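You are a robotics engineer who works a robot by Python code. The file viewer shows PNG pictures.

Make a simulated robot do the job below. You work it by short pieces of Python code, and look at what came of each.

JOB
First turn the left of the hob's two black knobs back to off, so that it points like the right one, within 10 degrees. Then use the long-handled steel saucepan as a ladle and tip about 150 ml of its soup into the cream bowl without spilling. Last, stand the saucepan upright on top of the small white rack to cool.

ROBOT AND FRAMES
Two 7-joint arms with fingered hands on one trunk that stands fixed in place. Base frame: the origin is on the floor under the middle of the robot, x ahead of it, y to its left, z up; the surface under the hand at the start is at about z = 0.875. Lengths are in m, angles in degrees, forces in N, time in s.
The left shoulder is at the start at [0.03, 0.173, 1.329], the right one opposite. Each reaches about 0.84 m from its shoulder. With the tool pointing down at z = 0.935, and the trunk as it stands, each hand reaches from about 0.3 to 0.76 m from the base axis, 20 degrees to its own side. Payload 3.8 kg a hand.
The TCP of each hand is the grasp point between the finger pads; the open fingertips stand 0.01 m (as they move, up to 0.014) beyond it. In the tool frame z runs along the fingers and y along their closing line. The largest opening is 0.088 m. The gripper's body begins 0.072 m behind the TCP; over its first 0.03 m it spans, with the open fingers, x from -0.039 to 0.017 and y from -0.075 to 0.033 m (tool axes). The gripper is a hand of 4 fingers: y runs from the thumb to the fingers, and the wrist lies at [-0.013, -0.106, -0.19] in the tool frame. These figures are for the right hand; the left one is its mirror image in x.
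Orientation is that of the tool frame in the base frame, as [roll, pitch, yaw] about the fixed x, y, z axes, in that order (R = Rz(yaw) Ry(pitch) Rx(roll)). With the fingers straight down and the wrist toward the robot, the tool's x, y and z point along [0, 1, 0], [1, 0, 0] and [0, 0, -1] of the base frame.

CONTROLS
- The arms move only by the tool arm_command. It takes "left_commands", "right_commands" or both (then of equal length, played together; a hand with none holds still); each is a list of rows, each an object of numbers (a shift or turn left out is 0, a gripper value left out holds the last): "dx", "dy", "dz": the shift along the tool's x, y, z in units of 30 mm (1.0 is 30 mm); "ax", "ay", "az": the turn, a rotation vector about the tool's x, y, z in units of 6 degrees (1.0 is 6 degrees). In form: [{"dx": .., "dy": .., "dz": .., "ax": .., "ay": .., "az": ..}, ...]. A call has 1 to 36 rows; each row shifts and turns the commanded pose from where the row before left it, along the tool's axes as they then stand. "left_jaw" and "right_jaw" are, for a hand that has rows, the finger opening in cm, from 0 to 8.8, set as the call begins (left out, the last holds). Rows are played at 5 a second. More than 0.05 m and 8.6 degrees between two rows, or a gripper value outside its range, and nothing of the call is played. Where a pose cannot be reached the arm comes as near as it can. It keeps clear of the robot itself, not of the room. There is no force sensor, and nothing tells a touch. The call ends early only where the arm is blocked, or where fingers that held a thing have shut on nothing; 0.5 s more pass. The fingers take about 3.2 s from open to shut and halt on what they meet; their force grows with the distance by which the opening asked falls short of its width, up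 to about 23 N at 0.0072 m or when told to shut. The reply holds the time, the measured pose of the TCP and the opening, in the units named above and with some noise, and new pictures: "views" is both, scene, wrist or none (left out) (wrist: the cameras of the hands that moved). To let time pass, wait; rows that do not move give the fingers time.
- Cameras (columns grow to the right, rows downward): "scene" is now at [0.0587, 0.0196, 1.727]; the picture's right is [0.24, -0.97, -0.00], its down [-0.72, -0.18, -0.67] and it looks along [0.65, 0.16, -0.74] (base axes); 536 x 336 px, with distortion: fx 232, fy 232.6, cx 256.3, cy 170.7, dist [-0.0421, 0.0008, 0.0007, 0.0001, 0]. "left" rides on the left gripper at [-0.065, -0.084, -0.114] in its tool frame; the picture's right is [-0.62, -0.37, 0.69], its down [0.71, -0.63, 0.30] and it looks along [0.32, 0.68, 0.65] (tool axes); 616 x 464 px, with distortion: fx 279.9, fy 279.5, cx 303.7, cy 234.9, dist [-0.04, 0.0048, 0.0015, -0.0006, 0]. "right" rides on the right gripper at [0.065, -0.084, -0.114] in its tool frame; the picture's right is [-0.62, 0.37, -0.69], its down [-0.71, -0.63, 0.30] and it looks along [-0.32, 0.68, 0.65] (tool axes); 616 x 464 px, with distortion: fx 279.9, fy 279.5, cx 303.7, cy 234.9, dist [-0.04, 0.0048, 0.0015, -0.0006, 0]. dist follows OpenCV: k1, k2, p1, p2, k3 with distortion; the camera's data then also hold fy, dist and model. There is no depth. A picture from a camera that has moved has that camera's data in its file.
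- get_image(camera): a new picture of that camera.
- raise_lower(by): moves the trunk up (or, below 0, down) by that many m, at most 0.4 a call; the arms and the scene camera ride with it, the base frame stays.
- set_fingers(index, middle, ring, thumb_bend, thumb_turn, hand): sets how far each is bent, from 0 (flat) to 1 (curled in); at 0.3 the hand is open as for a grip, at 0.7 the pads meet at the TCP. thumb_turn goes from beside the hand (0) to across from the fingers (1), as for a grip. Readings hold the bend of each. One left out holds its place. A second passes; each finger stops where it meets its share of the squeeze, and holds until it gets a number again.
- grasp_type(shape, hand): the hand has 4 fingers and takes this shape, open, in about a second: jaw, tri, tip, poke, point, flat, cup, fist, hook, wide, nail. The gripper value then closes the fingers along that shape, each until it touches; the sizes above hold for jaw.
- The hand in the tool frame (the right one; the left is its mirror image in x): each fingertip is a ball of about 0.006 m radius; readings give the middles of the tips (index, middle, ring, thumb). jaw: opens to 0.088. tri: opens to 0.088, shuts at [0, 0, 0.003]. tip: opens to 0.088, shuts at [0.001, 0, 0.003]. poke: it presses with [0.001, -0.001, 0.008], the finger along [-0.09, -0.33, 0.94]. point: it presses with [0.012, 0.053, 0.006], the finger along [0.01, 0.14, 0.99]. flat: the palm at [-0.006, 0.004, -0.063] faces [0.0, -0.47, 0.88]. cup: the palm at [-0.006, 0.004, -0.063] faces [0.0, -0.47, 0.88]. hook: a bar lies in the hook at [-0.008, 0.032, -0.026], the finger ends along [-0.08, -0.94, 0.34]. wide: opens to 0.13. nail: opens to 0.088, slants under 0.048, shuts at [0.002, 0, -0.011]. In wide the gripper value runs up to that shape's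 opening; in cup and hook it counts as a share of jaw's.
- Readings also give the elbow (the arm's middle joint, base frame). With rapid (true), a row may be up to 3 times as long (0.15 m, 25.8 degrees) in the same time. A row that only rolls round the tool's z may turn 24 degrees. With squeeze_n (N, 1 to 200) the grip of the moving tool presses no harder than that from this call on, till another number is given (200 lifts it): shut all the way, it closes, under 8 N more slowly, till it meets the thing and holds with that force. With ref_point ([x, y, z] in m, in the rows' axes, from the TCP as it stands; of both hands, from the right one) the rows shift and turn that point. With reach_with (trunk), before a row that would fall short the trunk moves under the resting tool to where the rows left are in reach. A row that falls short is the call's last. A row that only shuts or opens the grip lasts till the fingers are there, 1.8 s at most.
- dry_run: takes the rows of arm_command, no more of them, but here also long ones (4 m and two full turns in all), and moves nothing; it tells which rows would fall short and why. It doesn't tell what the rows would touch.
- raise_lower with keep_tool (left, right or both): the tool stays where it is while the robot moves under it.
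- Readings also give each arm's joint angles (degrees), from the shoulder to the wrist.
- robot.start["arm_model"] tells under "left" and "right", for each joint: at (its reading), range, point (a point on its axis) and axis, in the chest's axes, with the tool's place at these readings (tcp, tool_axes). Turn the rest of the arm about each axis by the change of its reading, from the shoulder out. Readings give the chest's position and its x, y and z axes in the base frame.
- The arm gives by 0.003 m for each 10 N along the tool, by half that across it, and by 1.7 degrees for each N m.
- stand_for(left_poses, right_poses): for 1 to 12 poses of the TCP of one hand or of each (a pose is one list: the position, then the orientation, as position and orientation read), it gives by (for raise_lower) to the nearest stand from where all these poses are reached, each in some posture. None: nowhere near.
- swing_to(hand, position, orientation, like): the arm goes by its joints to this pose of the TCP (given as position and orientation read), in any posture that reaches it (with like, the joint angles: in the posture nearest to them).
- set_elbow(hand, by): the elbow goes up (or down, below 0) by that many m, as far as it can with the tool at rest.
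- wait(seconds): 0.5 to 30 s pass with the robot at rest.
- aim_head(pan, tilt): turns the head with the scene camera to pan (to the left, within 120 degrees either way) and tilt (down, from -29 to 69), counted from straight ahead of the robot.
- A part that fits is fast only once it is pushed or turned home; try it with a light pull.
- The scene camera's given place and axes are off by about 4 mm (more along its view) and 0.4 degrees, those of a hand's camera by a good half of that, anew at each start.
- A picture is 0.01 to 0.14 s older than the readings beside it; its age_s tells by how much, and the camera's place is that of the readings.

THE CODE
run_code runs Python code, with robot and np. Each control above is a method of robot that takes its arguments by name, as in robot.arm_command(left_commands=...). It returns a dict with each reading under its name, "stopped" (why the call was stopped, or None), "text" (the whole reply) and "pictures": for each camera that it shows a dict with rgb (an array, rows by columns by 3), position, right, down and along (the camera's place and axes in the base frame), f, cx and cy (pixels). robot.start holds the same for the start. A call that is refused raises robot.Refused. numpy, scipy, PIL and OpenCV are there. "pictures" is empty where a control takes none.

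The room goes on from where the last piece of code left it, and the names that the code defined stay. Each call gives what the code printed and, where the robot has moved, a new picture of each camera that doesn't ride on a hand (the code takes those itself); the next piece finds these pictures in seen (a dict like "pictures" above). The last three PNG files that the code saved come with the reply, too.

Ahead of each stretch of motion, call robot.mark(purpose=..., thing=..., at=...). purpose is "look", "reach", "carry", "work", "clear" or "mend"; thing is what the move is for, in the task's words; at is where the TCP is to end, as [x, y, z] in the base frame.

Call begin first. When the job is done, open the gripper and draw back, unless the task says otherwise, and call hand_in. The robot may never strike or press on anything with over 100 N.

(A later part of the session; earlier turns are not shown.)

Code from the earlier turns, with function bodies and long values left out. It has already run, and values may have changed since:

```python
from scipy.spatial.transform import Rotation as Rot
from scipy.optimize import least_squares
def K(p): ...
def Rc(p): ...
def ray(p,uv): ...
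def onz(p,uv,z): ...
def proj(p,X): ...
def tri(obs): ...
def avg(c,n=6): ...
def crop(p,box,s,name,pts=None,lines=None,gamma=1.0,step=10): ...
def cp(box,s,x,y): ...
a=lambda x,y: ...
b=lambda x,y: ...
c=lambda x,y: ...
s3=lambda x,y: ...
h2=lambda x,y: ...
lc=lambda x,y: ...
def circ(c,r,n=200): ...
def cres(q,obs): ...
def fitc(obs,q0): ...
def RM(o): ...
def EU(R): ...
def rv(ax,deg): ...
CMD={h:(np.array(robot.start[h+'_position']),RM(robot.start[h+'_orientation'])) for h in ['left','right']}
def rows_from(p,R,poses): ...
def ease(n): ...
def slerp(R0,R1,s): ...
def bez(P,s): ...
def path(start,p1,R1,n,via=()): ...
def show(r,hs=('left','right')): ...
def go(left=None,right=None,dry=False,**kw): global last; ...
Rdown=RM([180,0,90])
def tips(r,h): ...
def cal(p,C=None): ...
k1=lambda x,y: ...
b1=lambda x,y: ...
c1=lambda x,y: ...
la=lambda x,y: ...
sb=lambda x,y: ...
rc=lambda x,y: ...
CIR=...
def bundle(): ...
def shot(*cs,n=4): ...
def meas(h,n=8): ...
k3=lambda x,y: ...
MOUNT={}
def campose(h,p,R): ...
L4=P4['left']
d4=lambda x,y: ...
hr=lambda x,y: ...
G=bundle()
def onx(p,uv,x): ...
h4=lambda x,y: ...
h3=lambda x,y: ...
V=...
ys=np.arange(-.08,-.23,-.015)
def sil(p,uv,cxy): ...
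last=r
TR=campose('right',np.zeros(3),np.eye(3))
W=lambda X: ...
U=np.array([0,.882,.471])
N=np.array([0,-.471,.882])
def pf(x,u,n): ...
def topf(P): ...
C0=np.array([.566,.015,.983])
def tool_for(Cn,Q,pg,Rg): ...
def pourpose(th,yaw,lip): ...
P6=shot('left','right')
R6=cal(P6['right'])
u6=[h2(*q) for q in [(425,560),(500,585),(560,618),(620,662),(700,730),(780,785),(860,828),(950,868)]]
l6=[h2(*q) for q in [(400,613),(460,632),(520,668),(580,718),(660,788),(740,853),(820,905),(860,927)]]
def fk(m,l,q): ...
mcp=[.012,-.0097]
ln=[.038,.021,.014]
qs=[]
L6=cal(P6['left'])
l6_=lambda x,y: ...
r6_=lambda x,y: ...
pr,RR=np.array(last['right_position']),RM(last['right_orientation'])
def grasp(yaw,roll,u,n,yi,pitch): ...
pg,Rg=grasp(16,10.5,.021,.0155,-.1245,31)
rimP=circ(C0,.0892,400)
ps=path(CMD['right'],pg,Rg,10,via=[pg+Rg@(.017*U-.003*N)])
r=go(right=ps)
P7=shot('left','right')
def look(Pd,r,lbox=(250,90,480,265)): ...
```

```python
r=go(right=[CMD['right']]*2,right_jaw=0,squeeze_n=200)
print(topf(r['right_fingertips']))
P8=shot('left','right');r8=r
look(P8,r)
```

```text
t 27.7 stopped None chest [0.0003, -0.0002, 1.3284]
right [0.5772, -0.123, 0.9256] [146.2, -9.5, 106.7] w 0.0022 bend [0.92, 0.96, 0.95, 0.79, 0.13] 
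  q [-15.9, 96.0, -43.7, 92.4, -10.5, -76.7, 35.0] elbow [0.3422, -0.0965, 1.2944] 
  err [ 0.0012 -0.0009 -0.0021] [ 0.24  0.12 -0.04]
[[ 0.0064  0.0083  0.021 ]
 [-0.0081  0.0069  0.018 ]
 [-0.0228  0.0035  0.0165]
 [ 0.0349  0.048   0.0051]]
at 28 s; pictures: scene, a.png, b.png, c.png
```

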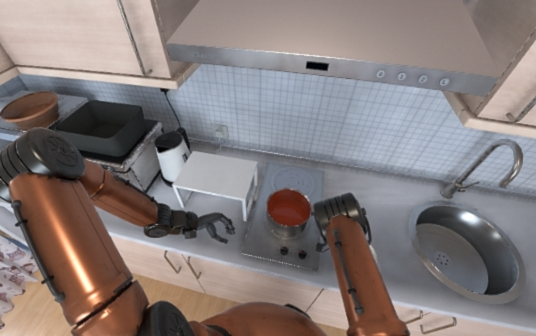

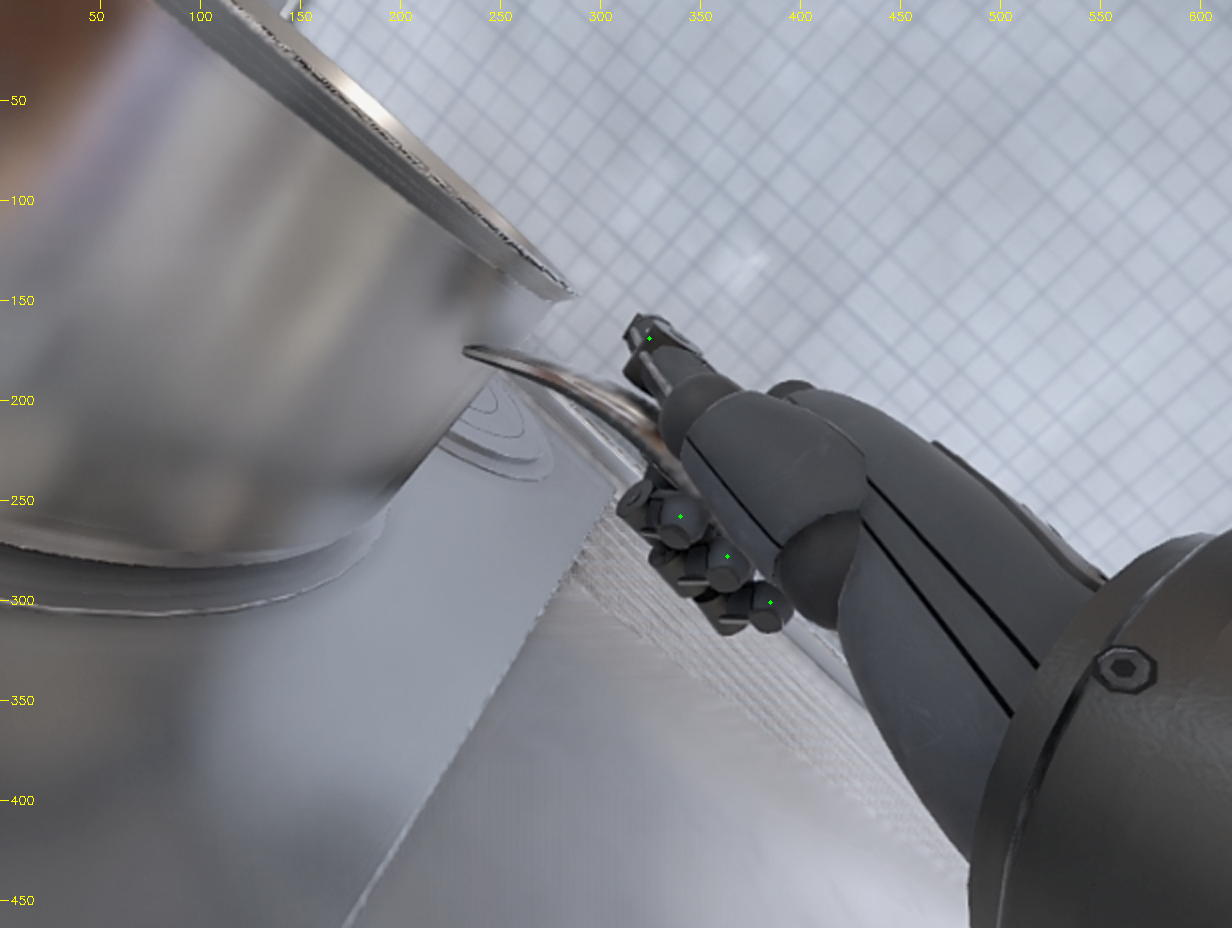

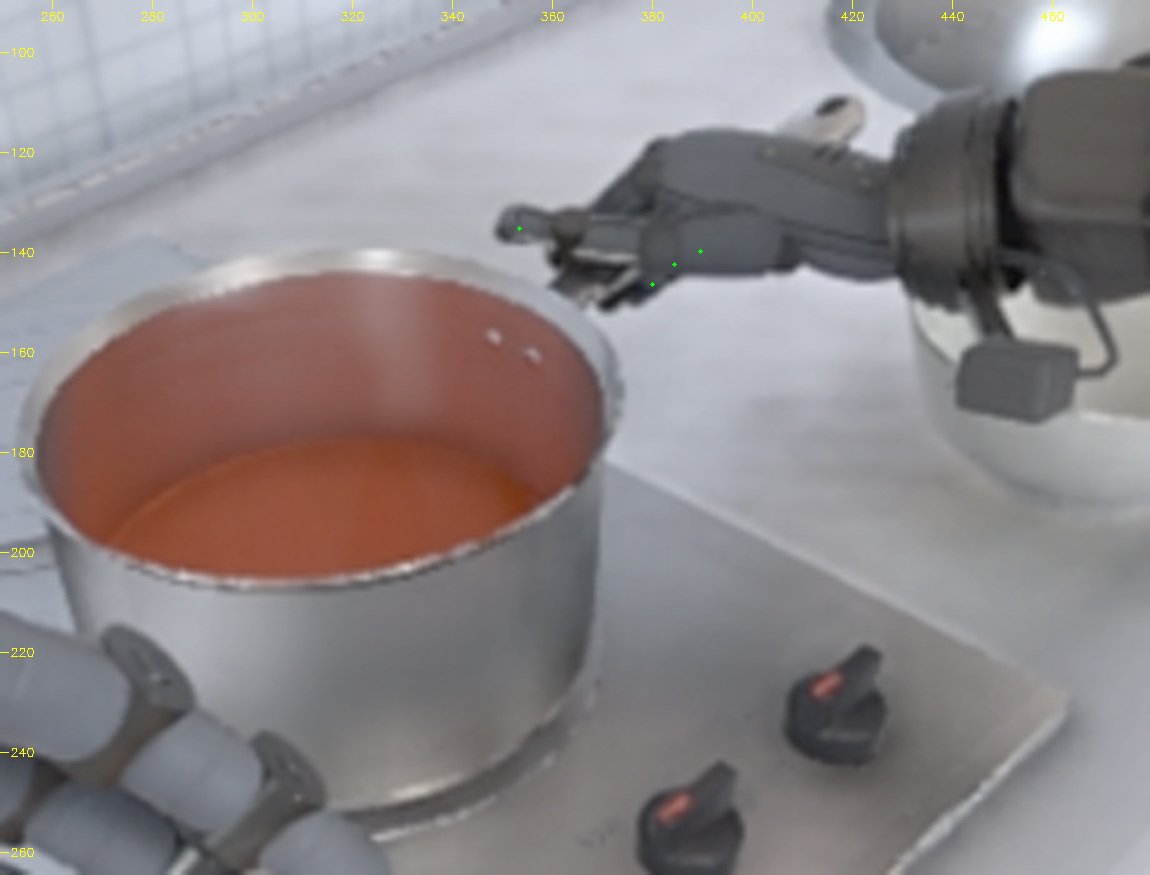

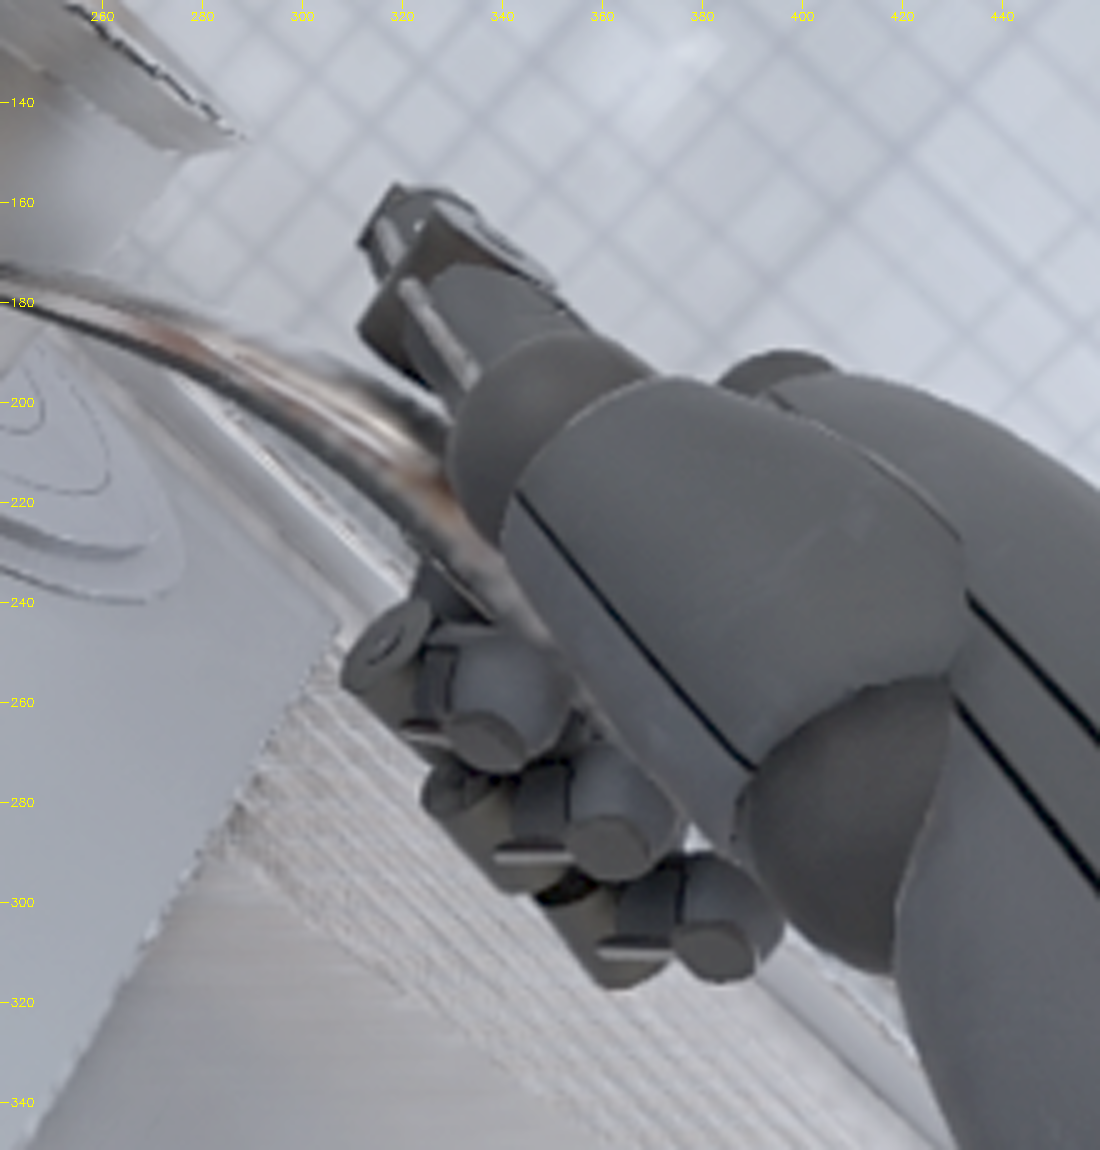

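```python
robot.mark(purpose='carry',thing='long-handled steel saucepan',at=(pg+[0,0,.04]).tolist())
r=go(right=path(CMD['right'],pg+[0,0,.04],Rg,7))
print(topf(r['right_fingertips']))
P9=shot('left','right','scene');r9=r
look(P9,r,(240,60,480,265))
```

```text
t 29.8 stopped None chest [0.0017, -0.0004, 1.3224]
right [0.5761, -0.125, 0.9668] [146.2, -9.0, 106.8] w 0.0002 bend [0.96, 1.0, 1.0, 0.8, 0.13] 
  q [-20.1, 89.7, -45.7, 100.1, -12.7, -77.4, 36.5] elbow [0.3425, -0.0825, 1.3296] 
  err [ 0.0001 -0.0029 -0.0009] [-0.24 -0.03  0.06]
[[ 0.0056  0.0024  0.0205]
 [-0.0093 -0.0006  0.0162]
 [-0.0234 -0.0035  0.0121]
 [ 0.0334  0.0483  0.0034]]
at 30 s; pictures: scene, a.png, b.png, c.png
```

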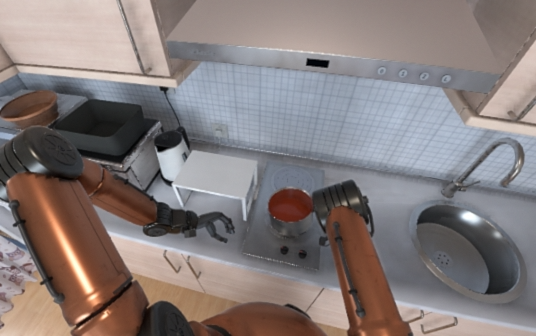

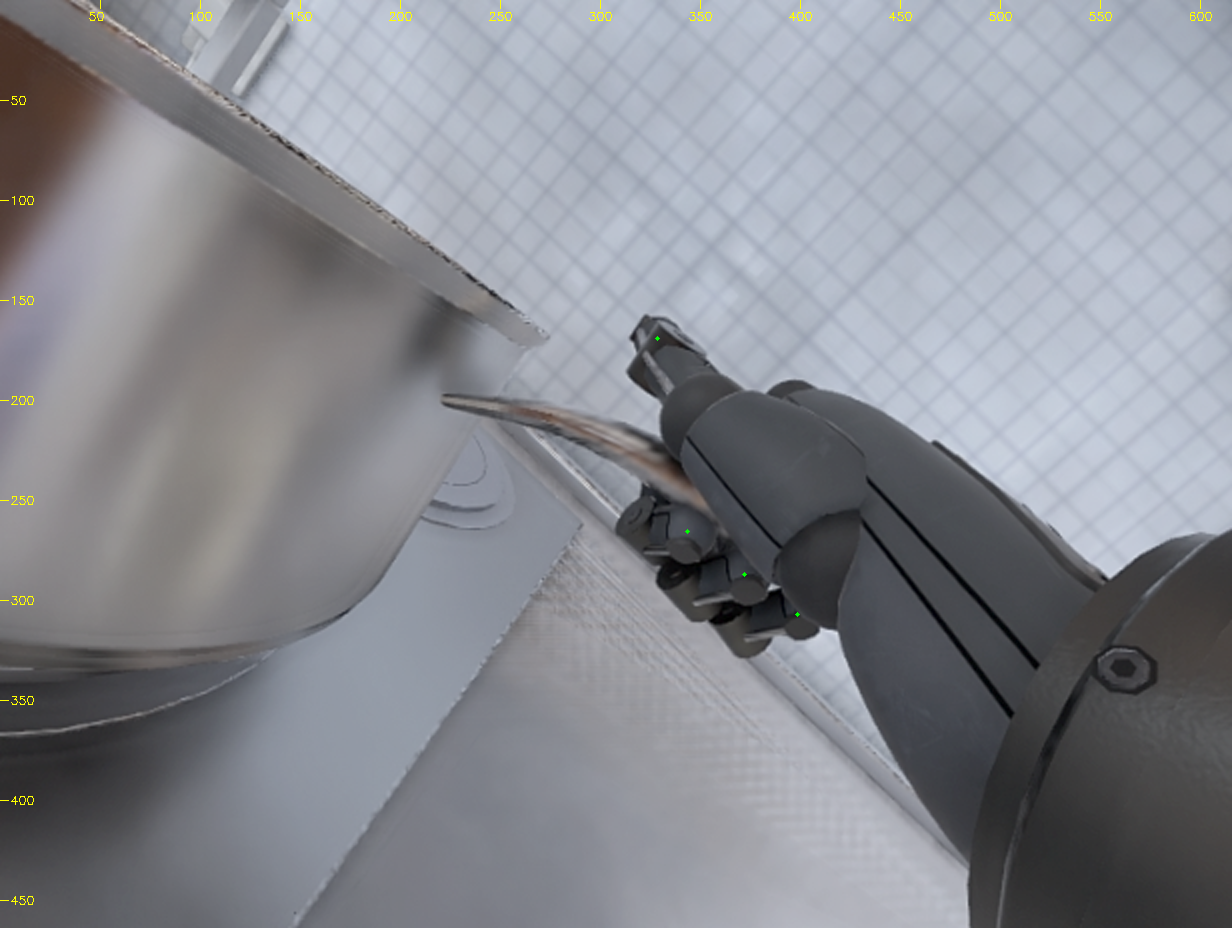

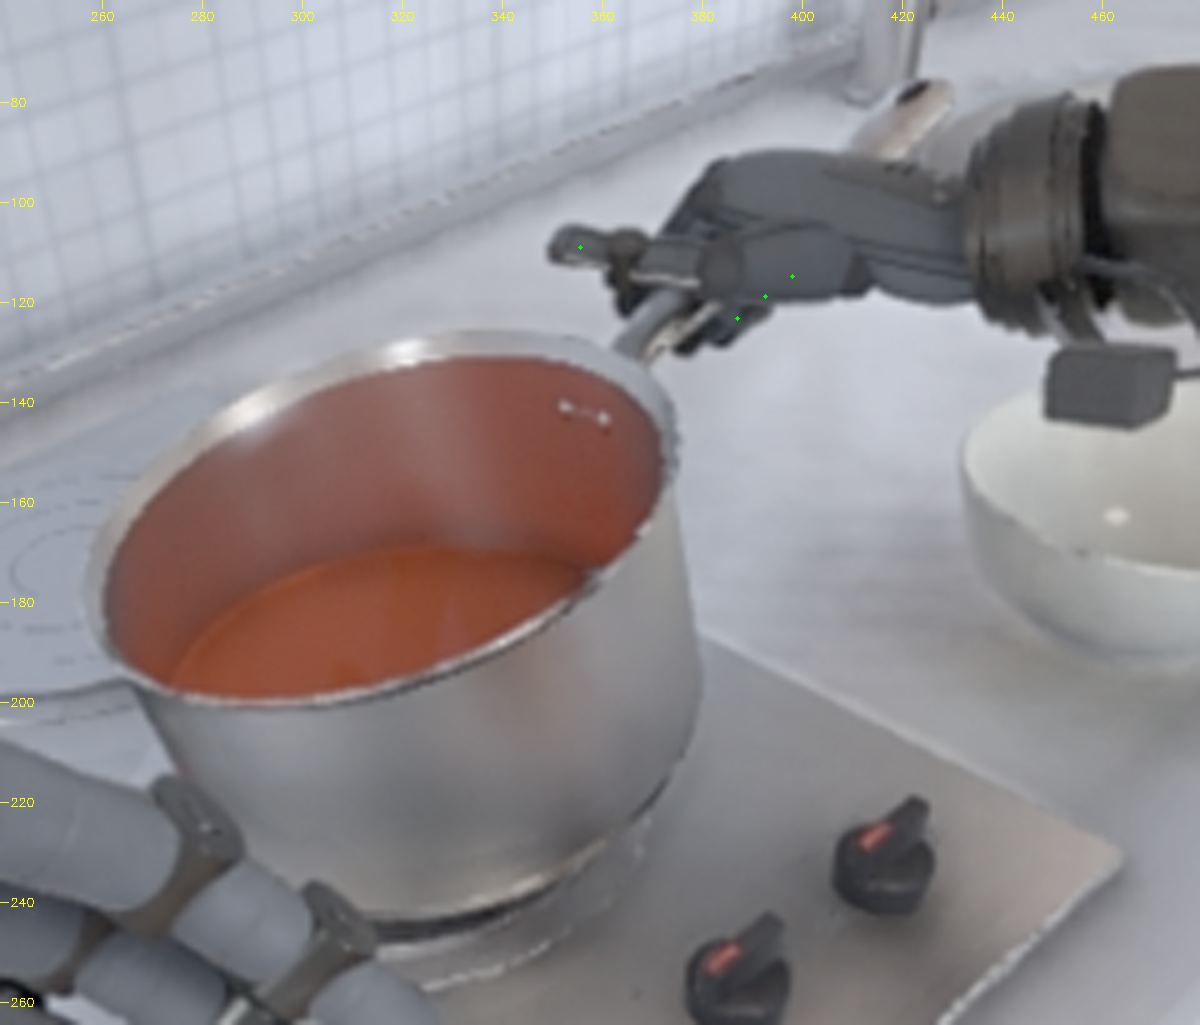

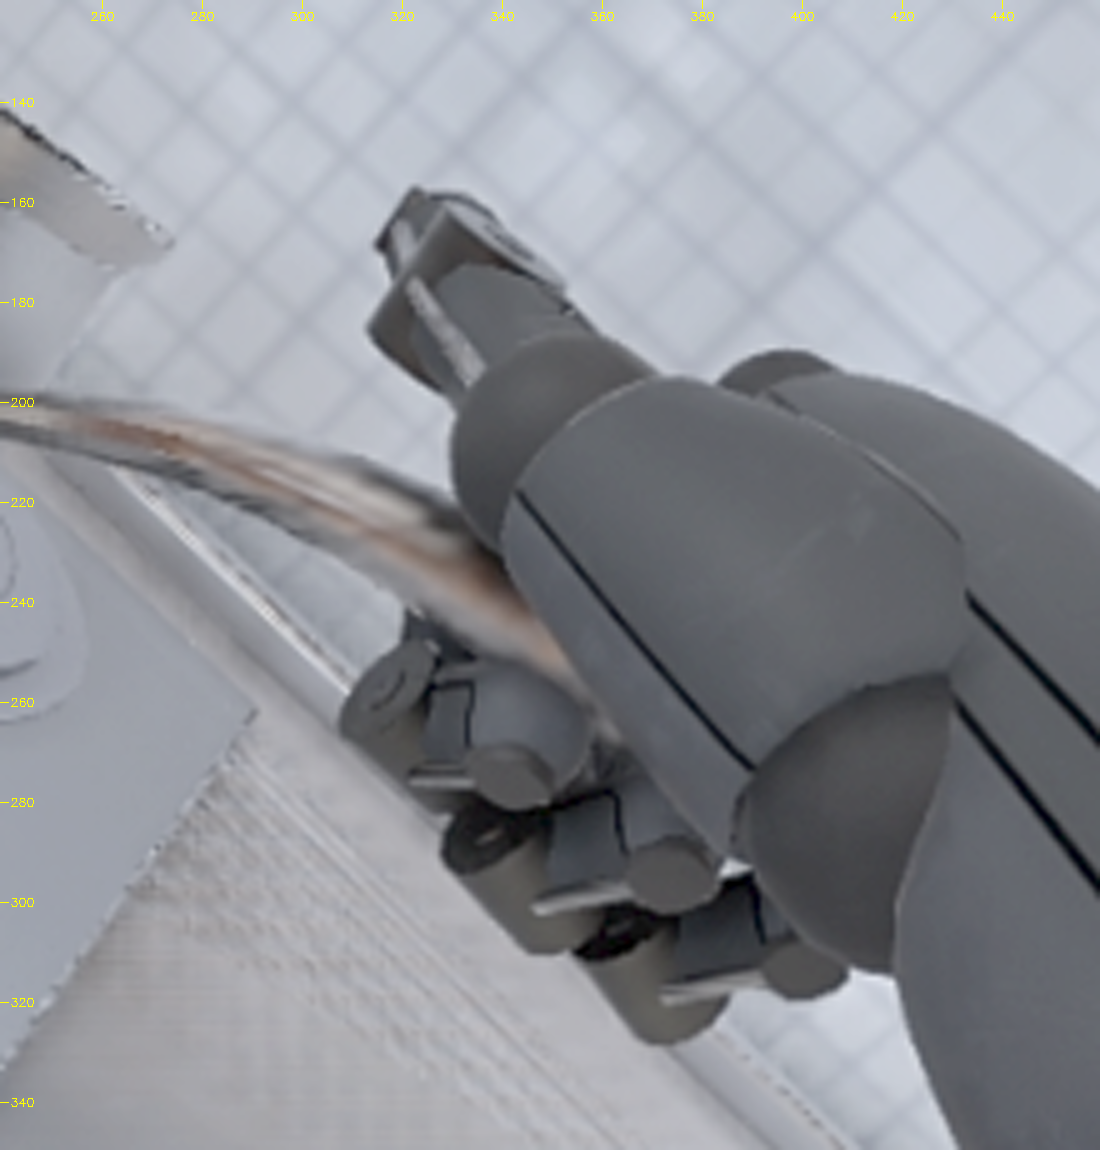

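```python
root,e=tri([(cal(P6['right']),h2(355,608)),(cal(P7['right']),h2(460,353))]);print(root,e)
LM={'riv1':G['riv1']-C0+[-.002,.003,.001],'riv2':G['riv2']-C0+[-.002,.003,.001],'hole':G['hole']-C0,'root':root-C0}
print({k:proj(cal(L4),C0+v)[0] for k,v in LM.items()},d4(639,436),d4(679,454),d4(970,205))
RIM=circ([0,0,0],.0892,721)
def dcurve(curve,uv):
    a_=curve[:-1];d=curve[1:]-a_;t=np.clip(((uv-a_)*d).sum(1)/np.maximum((d*d).sum(1),1e-12),0,1);return np.linalg.norm(a_+t[:,None]*d-uv,axis=1).min()
def pcurve(p,Wp):
    z=(Wp-p['position'])@p['along'];ok=z>.5*np.linalg.norm(Wp-p['position'],axis=1);return proj(p,Wp[ok])
def fitpan(rims,marks,Cg,Qg):
    def un(x): return Cg+x[:3],Rot.from_rotvec(x[3:]).as_matrix()@Qg
    def res(x):
        Cn,Q=un(x);o=[]
        for p,pts,w in rims:
            cv=pcurve(p,Cn+RIM@Q.T);o+=[w*dcurve(cv,np.array(q)) for q in pts]
        for p,k,uv,w in marks: o+=list(w*(proj(p,Cn+Q@LM[k])[0]-uv))
        return np.array(o)
    r_=least_squares(res,np.zeros(6),x_scale=[.001]*3+[.01]*3);Cn,Q=un(r_.x)
    print('pan',Cn,'euler',EU(Q).round(1),'normal',Q[:,2],'tilt',np.degrees(np.arccos(Q[2,2])).round(1),'rms',np.sqrt(np.mean(r_.fun**2)).round(2),'lowest',(Cn+circ([0,0,-.094],.08)@Q.T)[:,2].min().round(4))
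    return Cn,Q
l9=lambda x,y:cp((240,60),5,x,y);L9=cal(P9['left']);R9=cal(P9['right'])
C9,Q9=fitpan([(L9,[l9(*q) for q in [(84,590),(110,510),(200,420),(300,362),(400,337),(500,329),(590,339),(660,390),(680,450),(645,532),(540,625),(440,675),(300,704),(170,697),(105,657)]],1),
 (R9,[h2(*q) for q in [(100,18),(215,95),(320,167),(430,247),(520,313),(548,337)]],.5)],
 [(L9,'riv1',l9(565,406),1),(L9,'riv2',l9(604,418),1),(L9,'hole',l9(912,92),1),(R9,'root',h2(441,399),.5)],C0+[0,0,.02],rv([0,1,0],10)@rv([1,0,0],-8))
pm,Rm=np.array(r9['right_position']),RM(r9['right_orientation'])
HL=np.array([[.567,y,z] for y,z in ((-.095,.967),(-.1245,.9695),(-.14,.9695),(-.156,.9695),(-.17,.970),(-.185,.9715))])-C0
print(topf((C9+HL@Q9.T-pm)@Rm))
```

```text
[ 0.5477 -0.0672  0.9581] [array([-1.3, -0.3]), array([1.3, 0.6])]
{'riv1': array([346.3706, 157.5341]), 'riv2': array([354.265 , 161.1561]), 'hole': array([413.3577, 110.4468]), 'root': array([358.7986, 163.8155])} (347.4, 156.8) (355.4, 160.4) (413.6, 110.6)
pan [0.5665 0.0109 0.9955] euler [-10.6   5.1  -2.9] normal [0.0964 0.1797 0.979 ] tilt 11.8 rms 0.57 lowest 0.8872
[[ 0.0327  0.0229  0.0286]
 [ 0.0072  0.0152  0.0158]
 [-0.0066  0.0108  0.0102]
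 [-0.0209  0.0063  0.0045]
 [-0.0332  0.0025 -0.0009]
 [-0.0461 -0.0014 -0.0077]]
at 30 s; pictures: none, as the robot has not moved
```

```python
def about(pose,pivot,Q,shift=(0,0,0)):
    p,R=pose;return np.array(pivot)+Q@(p-pivot)+shift,Q@R
piv=C9+Q9@HL[1]
p1,R1=about(CMD['right'],piv,rv([1,0,0],10)@rv([0,1,0],-4),[0,0,.025])
robot.mark(purpose='carry',thing='long-handled steel saucepan',at=p1.tolist())
r=go(right=path(CMD['right'],p1,R1,8))
print(topf(r['right_fingertips']))
P10=shot('left','right','scene');r10=r
look(P10,r,(240,30,480,235))
```

```text
t 32.5 stopped None chest [0.0017, -0.0002, 1.3224]
right [0.5803, -0.1146, 0.9984] [139.3, -17.4, 108.3] w 0.0001 bend [0.98, 1.0, 1.0, 0.8, 0.13] 
  q [-17.1, 87.0, -42.8, 101.1, -14.2, -85.0, 40.3] elbow [0.3469, -0.1047, 1.3413] 
  err [0.0015 0.0008 0.0029] [-0.22  0.05  0.31]
[[ 0.0048 -0.0023  0.0208]
 [-0.0086 -0.0029  0.0155]
 [-0.0234 -0.004   0.0099]
 [ 0.0334  0.0483  0.0034]]
at 32 s; pictures: scene, a.png, b.png, c.png
```

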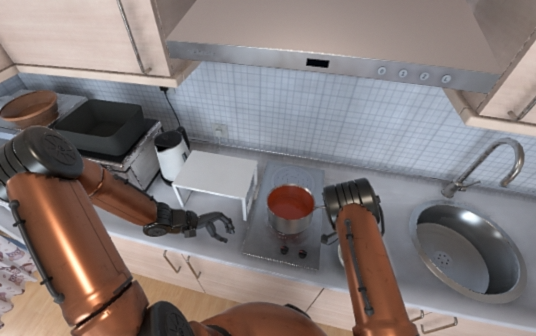

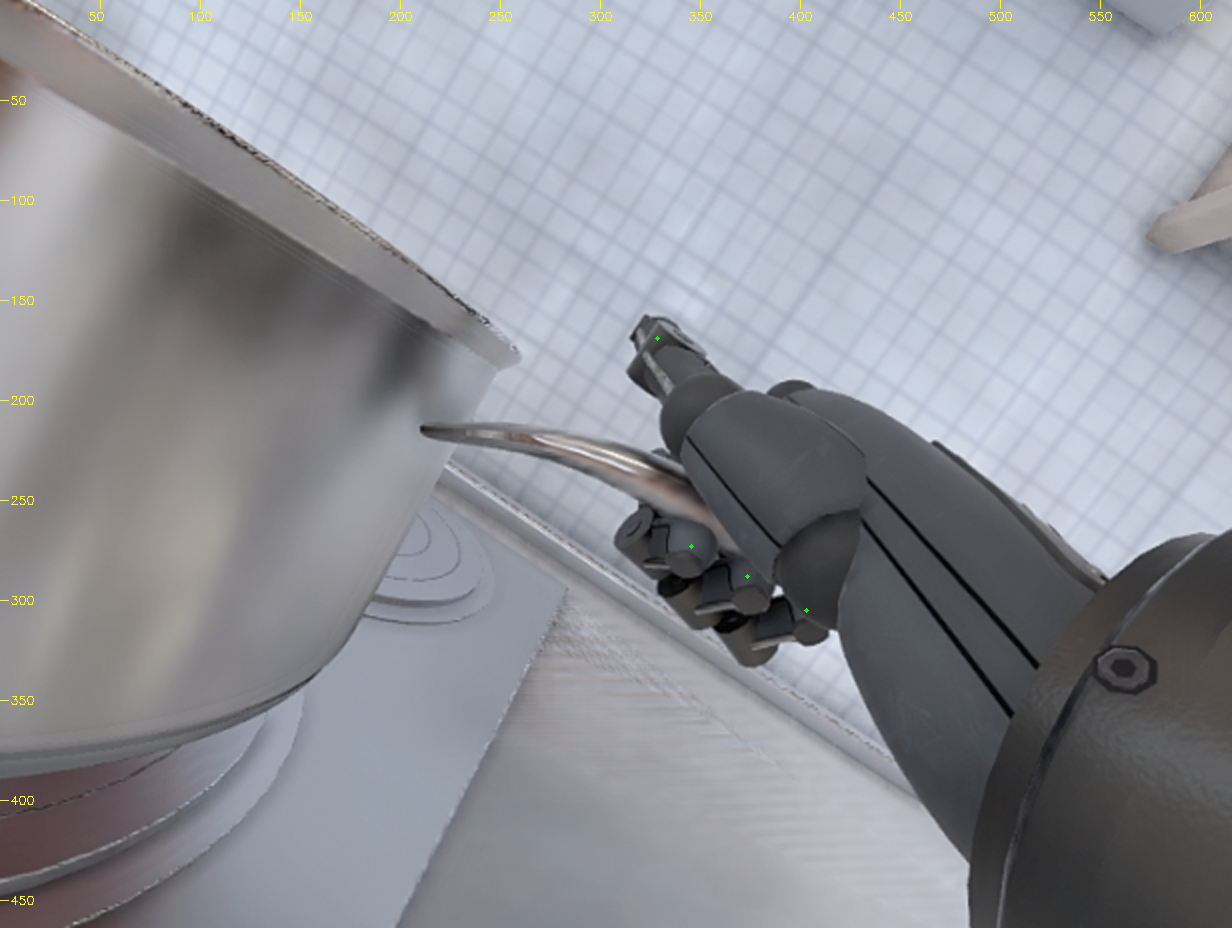

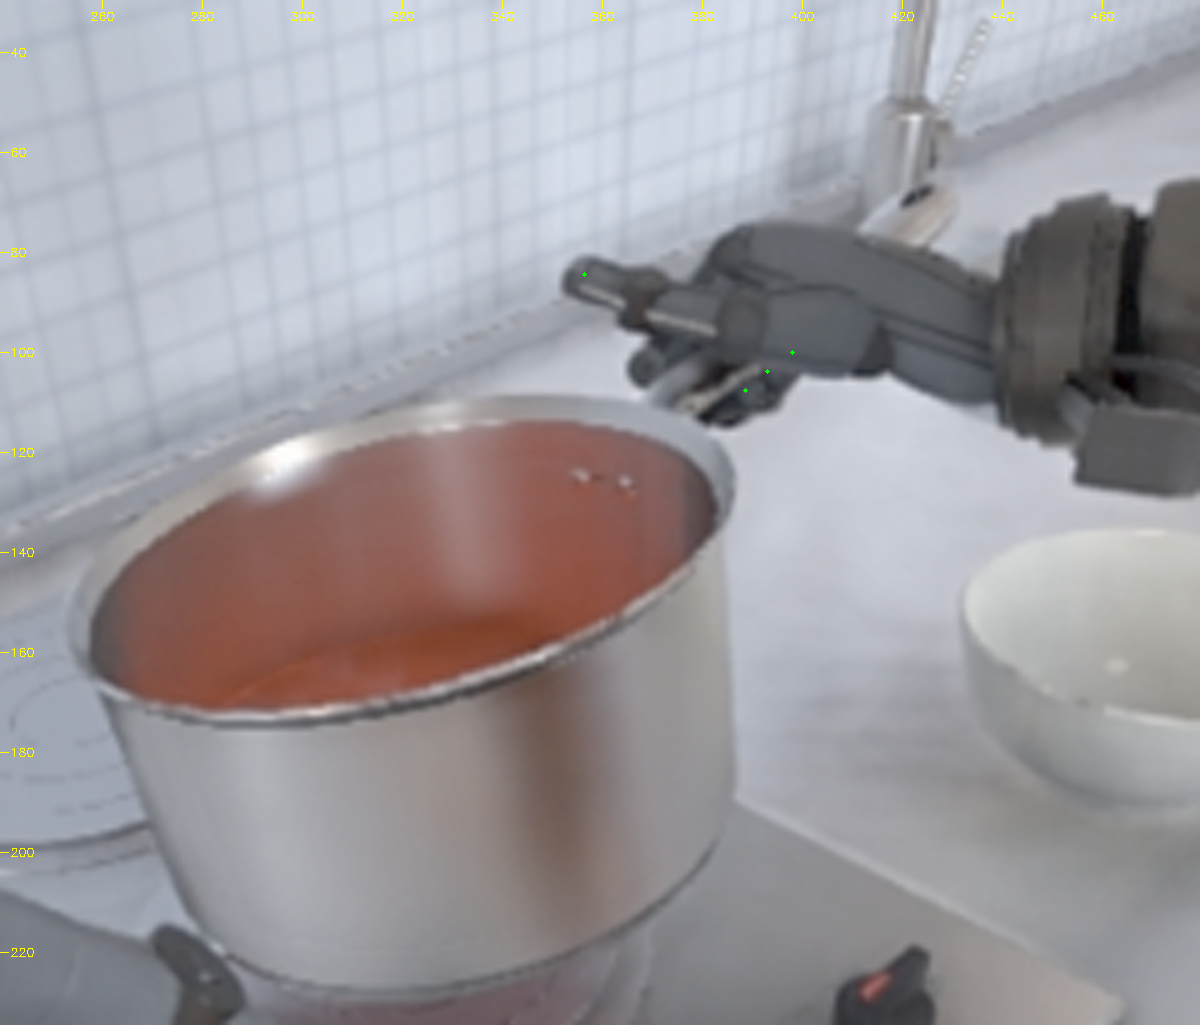

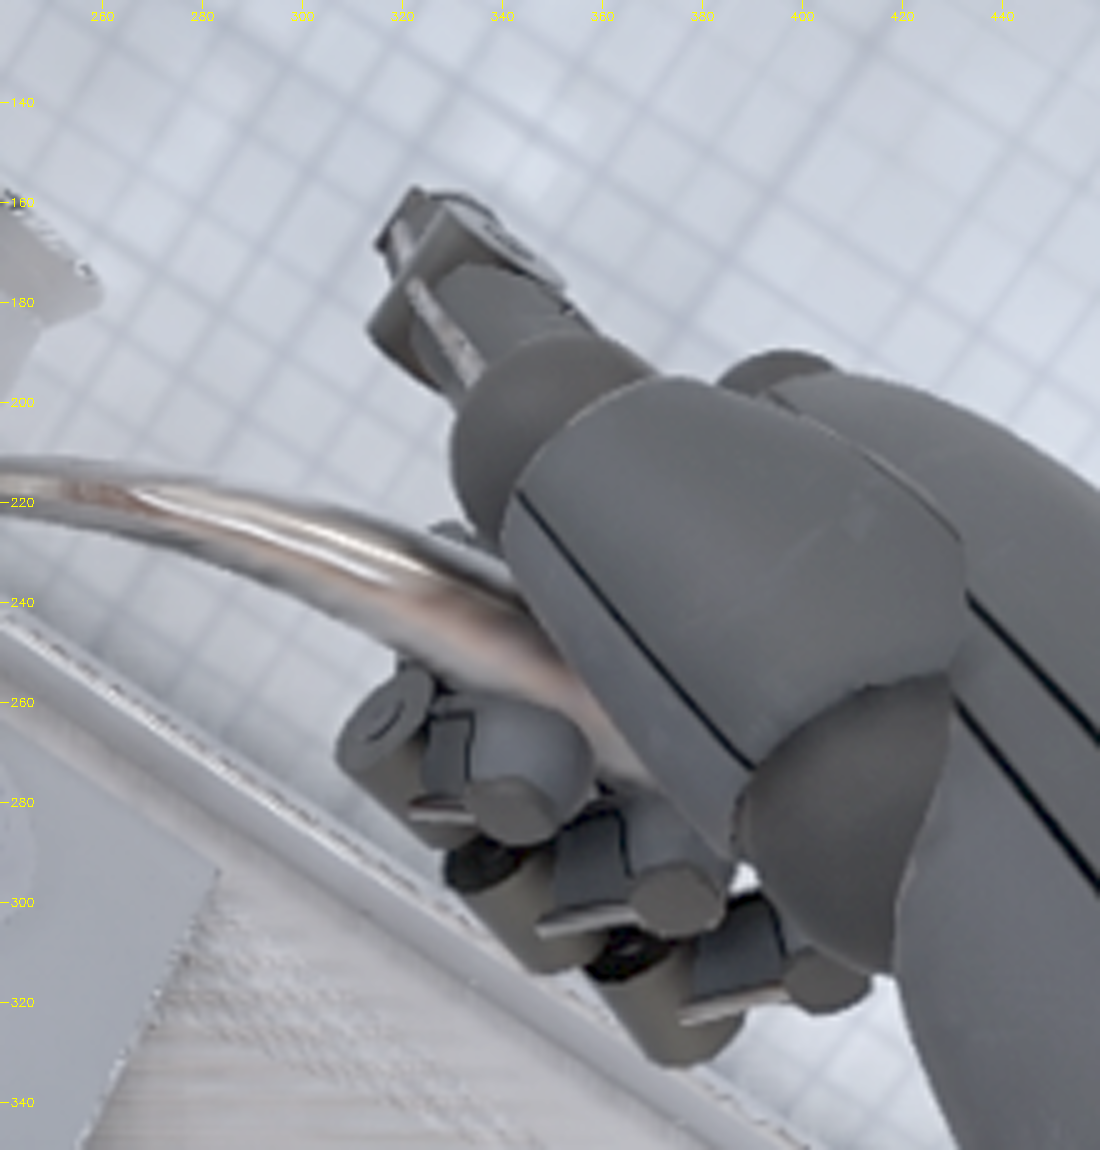

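```python
l10=lambda x,y:cp((240,30),5,x,y);L10=cal(P10['left']);R10=cal(P10['right'])
C10,Q10=fitpan([(L10,[l10(*q) for q in [(66,625),(95,560),(170,495),(280,443),(400,406),(520,394),(620,399),(700,424),(737,480),(715,545),(620,622),(500,677),(380,708),(260,720),(150,708),(90,678)]],1),
 (R10,[h2(*q) for q in [(40,12),(130,68),(230,135),(330,203),(430,276),(490,324),(521,356)]],.5)],
 [(L10,'riv1',l10(581,475),1),(L10,'riv2',l10(626,483),1),(L10,'hole',l10(917,196),1),(R10,'root',h2(419,429),.5)],C0+[0,0,.05],rv([0,1,0],3)@rv([1,0,0],-4))
def pose(r,h='right'): return np.array(r[h+'_position']),RM(r[h+'_orientation'])
pm,Rm=pose(r10)
print(topf((C10+HL@Q10.T-pm)@Rm))
# pan interior model
R6=cal(P6['right']);R7=cal(P7['right'])
liq6=[h2(*q) for q in [(10,313),(100,332),(180,364),(250,405),(305,455),(343,510),(358,552)]]
rim6=[h2(*q) for q in [(10,64),(120,117),(250,185),(350,252),(440,335),(488,440),(465,520),(400,555),(300,577),(200,580),(100,571),(10,557)]]
CIR['liq'][0].append((P6['right'],liq6));CIR['rim'][0].append((P6['right'],rim6))
for n_ in('rim','liq'): print(n_,fitc([(cal(p),u) for p,u in CIR[n_][0]],G[n_]))
for q in [(572,297),(548,307),(520,335),(480,385),(430,447),(390,492),(360,522)]: print('pan',sil(R7,h2(*q),np.array([.566,.015])))
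bot7=[h2(*q) for q in [(10,541),(100,560),(200,566),(280,560),(330,543)]]
for rr in(.076,.079,.082): print(rr,least_squares(lambda z:cres(np.r_[.566,.015,z,rr],[(R7,bot7)]),[.89]).x)
for rr in(.081,.082,.083,.084): print('liq z for r',rr,[least_squares(lambda z:cres(np.r_[.566,.015,z,rr],[(cal(p),u)]),[.91]).x.round(4) for p,u in CIR['liq'][0]])
```

```text
pan [0.5519 0.0118 1.0342] euler [-4.2  6.7  1.6] normal [0.114  0.0772 0.9905] tilt 7.9 rms 0.62 lowest 0.9301
[[ 0.03    0.0119  0.0339]
 [ 0.0045  0.007   0.0197]
 [-0.0093  0.004   0.0133]
 [-0.0236  0.0009  0.0068]
 [-0.0359 -0.0017  0.0006]
 [-0.0488 -0.0041 -0.0068]]
rim (array([0.5637, 0.0151, 0.9833, 0.0887]), np.float64(1.66))
liq (array([0.5657, 0.0147, 0.9078, 0.0835]), np.float64(1.38))
pan (np.float64(0.0851), np.float64(0.9814))
pan (np.float64(0.082), np.float64(0.9749))
pan (np.float64(0.0811), np.float64(0.9638))
pan (np.float64(0.0817), np.float64(0.9453))
pan (np.float64(0.0822), np.float64(0.9209))
pan (np.float64(0.0817), np.float64(0.9012))
pan (np.float64(0.0805), np.float64(0.8865))
0.076 [0.8829]
0.079 [0.8863]
0.082 [0.8898]
liq z for r 0.081 [array([0.9135]), array([0.9136]), array([0.9128]), array([0.9085])]
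liq z for r 0.082 [array([0.9118]), array([0.9114]), array([0.912]), array([0.9078])]
liq z for r 0.083 [array([0.9101]), array([0.9093]), array([0.9112]), array([0.907])]
liq z for r 0.084 [array([0.9084]), array([0.9071]), array([0.9104]), array([0.9062])]
at 32 s; pictures: none, as the robot has not moved
```

```python
def Vpan(th,head=0,r=.083,H=.091,rl=.0875):
    t=np.radians(th);y=np.linspace(-r,r,2001);w=2*np.sqrt(np.maximum(r*r-y*y,0))
    h=np.clip(H+head/np.cos(t)-(rl-y)*np.tan(t),0,H);return (w*h).sum()*(y[1]-y[0])*1e6
for th in range(38,70,2): print(th,round(Vpan(th)),round(Vpan(th,rl=.083)),round(Vpan(th,.002)))
def setgrip(Cn,Q,r):
    global GR
    pm,Rm=pose(r);GR=(Q.T@(pm-Cn),Q.T@Rm)
setgrip(C10,Q10,r10)
def tool(Cn,Q): return Cn+Q@GR[0],Q@GR[1]
BODY=np.concatenate([circ([0,0,z],rr,90) for z,rr in [(0,.089)]+[(z,.085) for z in np.linspace(-.008,-.09,22)]+[(-.094,rr) for rr in (.08,.06,.04,.02)]])
BW=G['bowl'];BOWL=np.concatenate([circ([*BW[:2],z],rr,90) for z,rr in((.935,.0683),(.92,.065),(.905,.061))])
from scipy.spatial import cKDTree
BT=cKDTree(BOWL)
def clear(Cn,Q):
    Wp=Cn+BODY@Q.T;return BT.query(Wp)[0].min().round(4),Wp[:,2].min().round(4)
YAW=8
def lipat(d,z): return np.r_[BW[:2]-d*np.array([-np.sin(np.radians(YAW)),np.cos(np.radians(YAW))]),z]
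Ce,Qe=pourpose(34,YAW,lipat(.03,1.022));print(Ce)
n=28;seq=[]
for s in ease(n):
    Cn=bez([C10,C10+[-.03,-.08,.07],Ce+[0,.06,.035],Ce],s)
    Qlev=slerp(Q10,rv([0,0,1],YAW)@rv([1,0,0],-4),min(1,s/.6))
    t=np.clip((s-.45)/.55,0,1);Qn=Qlev@rv([1,0,0],-30*t**2)
    seq.append((Cn,Qn));print(round(s,2),Cn,EU(Qn).round(),clear(Cn,Qn))
CMD['right']=pose(r10)
ps=[tool(*q) for q in seq]
go(right=ps+[tool(*pourpose(48,YAW,lipat(.028,.985))),tool(*pourpose(68,YAW,lipat(.025,.97)))],dry=True)
print(ps[-1][0],ps[-1][0]+ps[-1][1]@[-.013,-.106,-.19])
```

```text
38 597 652 637
40 540 596 578
42 489 544 525
44 442 496 476
46 399 451 431
48 359 411 390
50 323 373 351
52 289 338 316
54 258 306 284
56 229 275 253
58 203 247 225
60 178 221 200
62 155 197 175
64 134 174 153
66 114 153 132
68 96 133 113
[ 0.4664 -0.3534  1.0718]
0.0 [0.5517 0.011  1.0348] [-4.  7.  2.] (np.float64(0.1189), np.float64(0.9308))
0.01 [0.5508 0.0087 1.0368] [-4.  7.  2.] (np.float64(0.1169), np.float64(0.9328))
0.03 [0.5494 0.0047 1.0399] [-4.  6.  2.] (np.float64(0.1134), np.float64(0.9361))
0.05 [ 0.5473 -0.0011  1.0441] [-4.  6.  2.] (np.float64(0.1085), np.float64(0.9405))
0.08 [ 0.5446 -0.009   1.0491] [-4.  6.  2.] (np.float64(0.1022), np.float64(0.9459))
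0.11 [ 0.5413 -0.0192  1.0547] [-4.  5.  3.] (np.float64(0.0945), np.float64(0.9518))
0.15 [ 0.5374 -0.0317  1.0607] [-4.  5.  3.] (np.float64(0.0857), np.float64(0.9582))
0.19 [ 0.5328 -0.0468  1.0668] [-4.  5.  4.] (np.float64(0.0766), np.float64(0.9647))
0.23 [ 0.5277 -0.0643  1.0726] [-4.  4.  4.] (np.float64(0.0681), np.float64(0.9711))
0.28 [ 0.5222 -0.084   1.0781] [-4.  4.  5.] (np.float64(0.0617), np.float64(0.977))
0.33 [ 0.5162 -0.1058  1.0829] [-4.  3.  5.] (np.float64(0.0611), np.float64(0.9824))
0.39 [ 0.5101 -0.1291  1.087 ] [-4.  2.  6.] (np.float64(0.0631), np.float64(0.9868))
0.44 [ 0.504  -0.1535  1.0902] [-4.  2.  6.] (np.float64(0.0638), np.float64(0.9904))
0.5 [ 0.4979 -0.1783  1.0924] [-4.  1.  7.] (np.float64(0.0636), np.float64(0.9925))
0.56 [ 0.4921 -0.203   1.0936] [-5.  0.  8.] (np.float64(0.062), np.float64(0.9928))
0.61 [ 0.4868 -0.2268  1.0938] [-7.  0.  8.] (np.float64(0.0581), np.float64(0.9912))
0.67 [ 0.482  -0.2492  1.0932] [-9.  0.  8.] (np.float64(0.0533), np.float64(0.9883))
0.72 [ 0.4779 -0.2698  1.0918] [-11.   0.   8.] (np.float64(0.0507), np.float64(0.9842))
0.77 [ 0.4744 -0.2881  1.0898] [-14.   0.   8.] (np.float64(0.0481), np.float64(0.9793))
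0.81 [ 0.4717 -0.304   1.0873] [-17.   0.   8.] (np.float64(0.0439), np.float64(0.9741))
0.85 [ 0.4697 -0.3174  1.0846] [-20.   0.   8.] (np.float64(0.0384), np.float64(0.9688))
0.89 [ 0.4682 -0.3283  1.0818] [-23.   0.   8.] (np.float64(0.0323), np.float64(0.9639))
0.92 [ 0.4673 -0.3368  1.0791] [-26.   0.   8.] (np.float64(0.026), np.float64(0.9595))
0.95 [ 0.4668 -0.3433  1.0767] [-29.   0.   8.] (np.float64(0.0209), np.float64(0.9558))
0.97 [ 0.4665 -0.348   1.0746] [-31.   0.   8.] (np.float64(0.0191), np.float64(0.9528))
0.99 [ 0.4664 -0.3511  1.0731] [-33.   0.   8.] (np.float64(0.0193), np.float64(0.9508))
1.0 [ 0.4664 -0.3528  1.0721] [-34.   0.   8.] (np.float64(0.0206), np.float64(0.9495))
1.0 [ 0.4664 -0.3534  1.0718] [-34.   0.   8.] (np.float64(0.0212), np.float64(0.9491))
every row is in reach
right fingertips at the last pose, as now bent (base frame): [[0.461, -0.379, 1.173], [0.463, -0.385, 1.186], [0.465, -0.391, 1.2], [0.487, -0.327, 1.163]]
[ 0.5125 -0.4747  1.1065] [ 0.3302 -0.5582  1.1917]
at 32 s; pictures: scene
```

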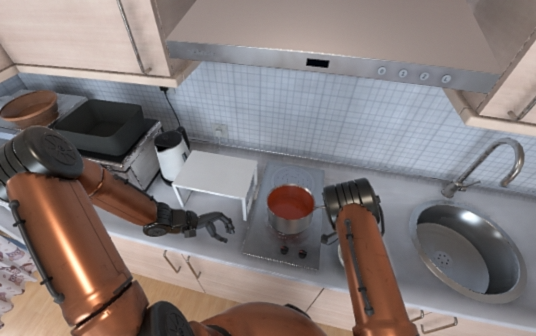

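```python
Ce,Qe=pourpose(30,YAW,lipat(.03,1.042))
n=26;seq=[]
for s in ease(n):
    Cn=bez([C10,C10+[-.03,-.07,.08],Ce+[0,.06,.03],Ce],s)
    Qlev=slerp(Q10,rv([0,0,1],YAW)@rv([1,0,0],-4),min(1,s/.6))
    t=np.clip((s-.4)/.6,0,1);seq.append((Cn,Qlev@rv([1,0,0],-26*t**2)))
print(min(clear(*q)[0] for q in seq))
ps=[tool(*q) for q in seq]
robot.mark(purpose='carry',thing='long-handled steel saucepan',at=ps[-1][0].tolist())
r=go(right=ps)
print(topf(r['right_fingertips']))
P11=shot('left','right','scene');r11=r
def predicted(r):
    pm,Rm=pose(r);Q=Rm@GR[1].T;return pm-Q@GR[0],Q
def look2(Pd,r,lbox=(410,0,590,200),sbox=(320,175,450,290),ov=True):
    Cn,Q=predicted(r);M_=Cn+np.array(list(LM.values()))@Q.T
    f=lambda k:dict(pts=np.r_[pcurve(cal(Pd[k]),Cn+RIM[::30]@Q.T),proj(cal(Pd[k]),M_)]) if ov else {}
    crop(Pd['right'],(0,0,616,464),2,'a.png',gamma=.7,step=50,**f('right'))
    crop(Pd['left'],lbox,6,'b.png',gamma=.8,step=20,**f('left'))
    crop(Pd['scene'],sbox,9,'c.png',gamma=.8,**f('scene'))
look2(P11,r)
```

```text
0.0327
t 38.2 stopped None chest [0.0014, -0.0011, 1.3226]
right [0.5103, -0.4825, 1.108] [140.5, 8.8, 115.8] w 0.0001 bend [0.99, 1.0, 1.0, 0.8, 0.13] 
  q [19.8, 69.2, -64.5, 82.2, -52.4, -100.7, 34.5] elbow [0.3083, -0.3324, 1.3747] 
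  err [-0.003  -0.0024 -0.0043] [ 0.38 -0.06 -0.31]
[[ 0.0062 -0.0036  0.0185]
 [-0.0092 -0.0057  0.0157]
 [-0.0232 -0.0059  0.0098]
 [ 0.0334  0.0483  0.0034]]
at 38 s; pictures: scene, a.png, b.png, c.png
```

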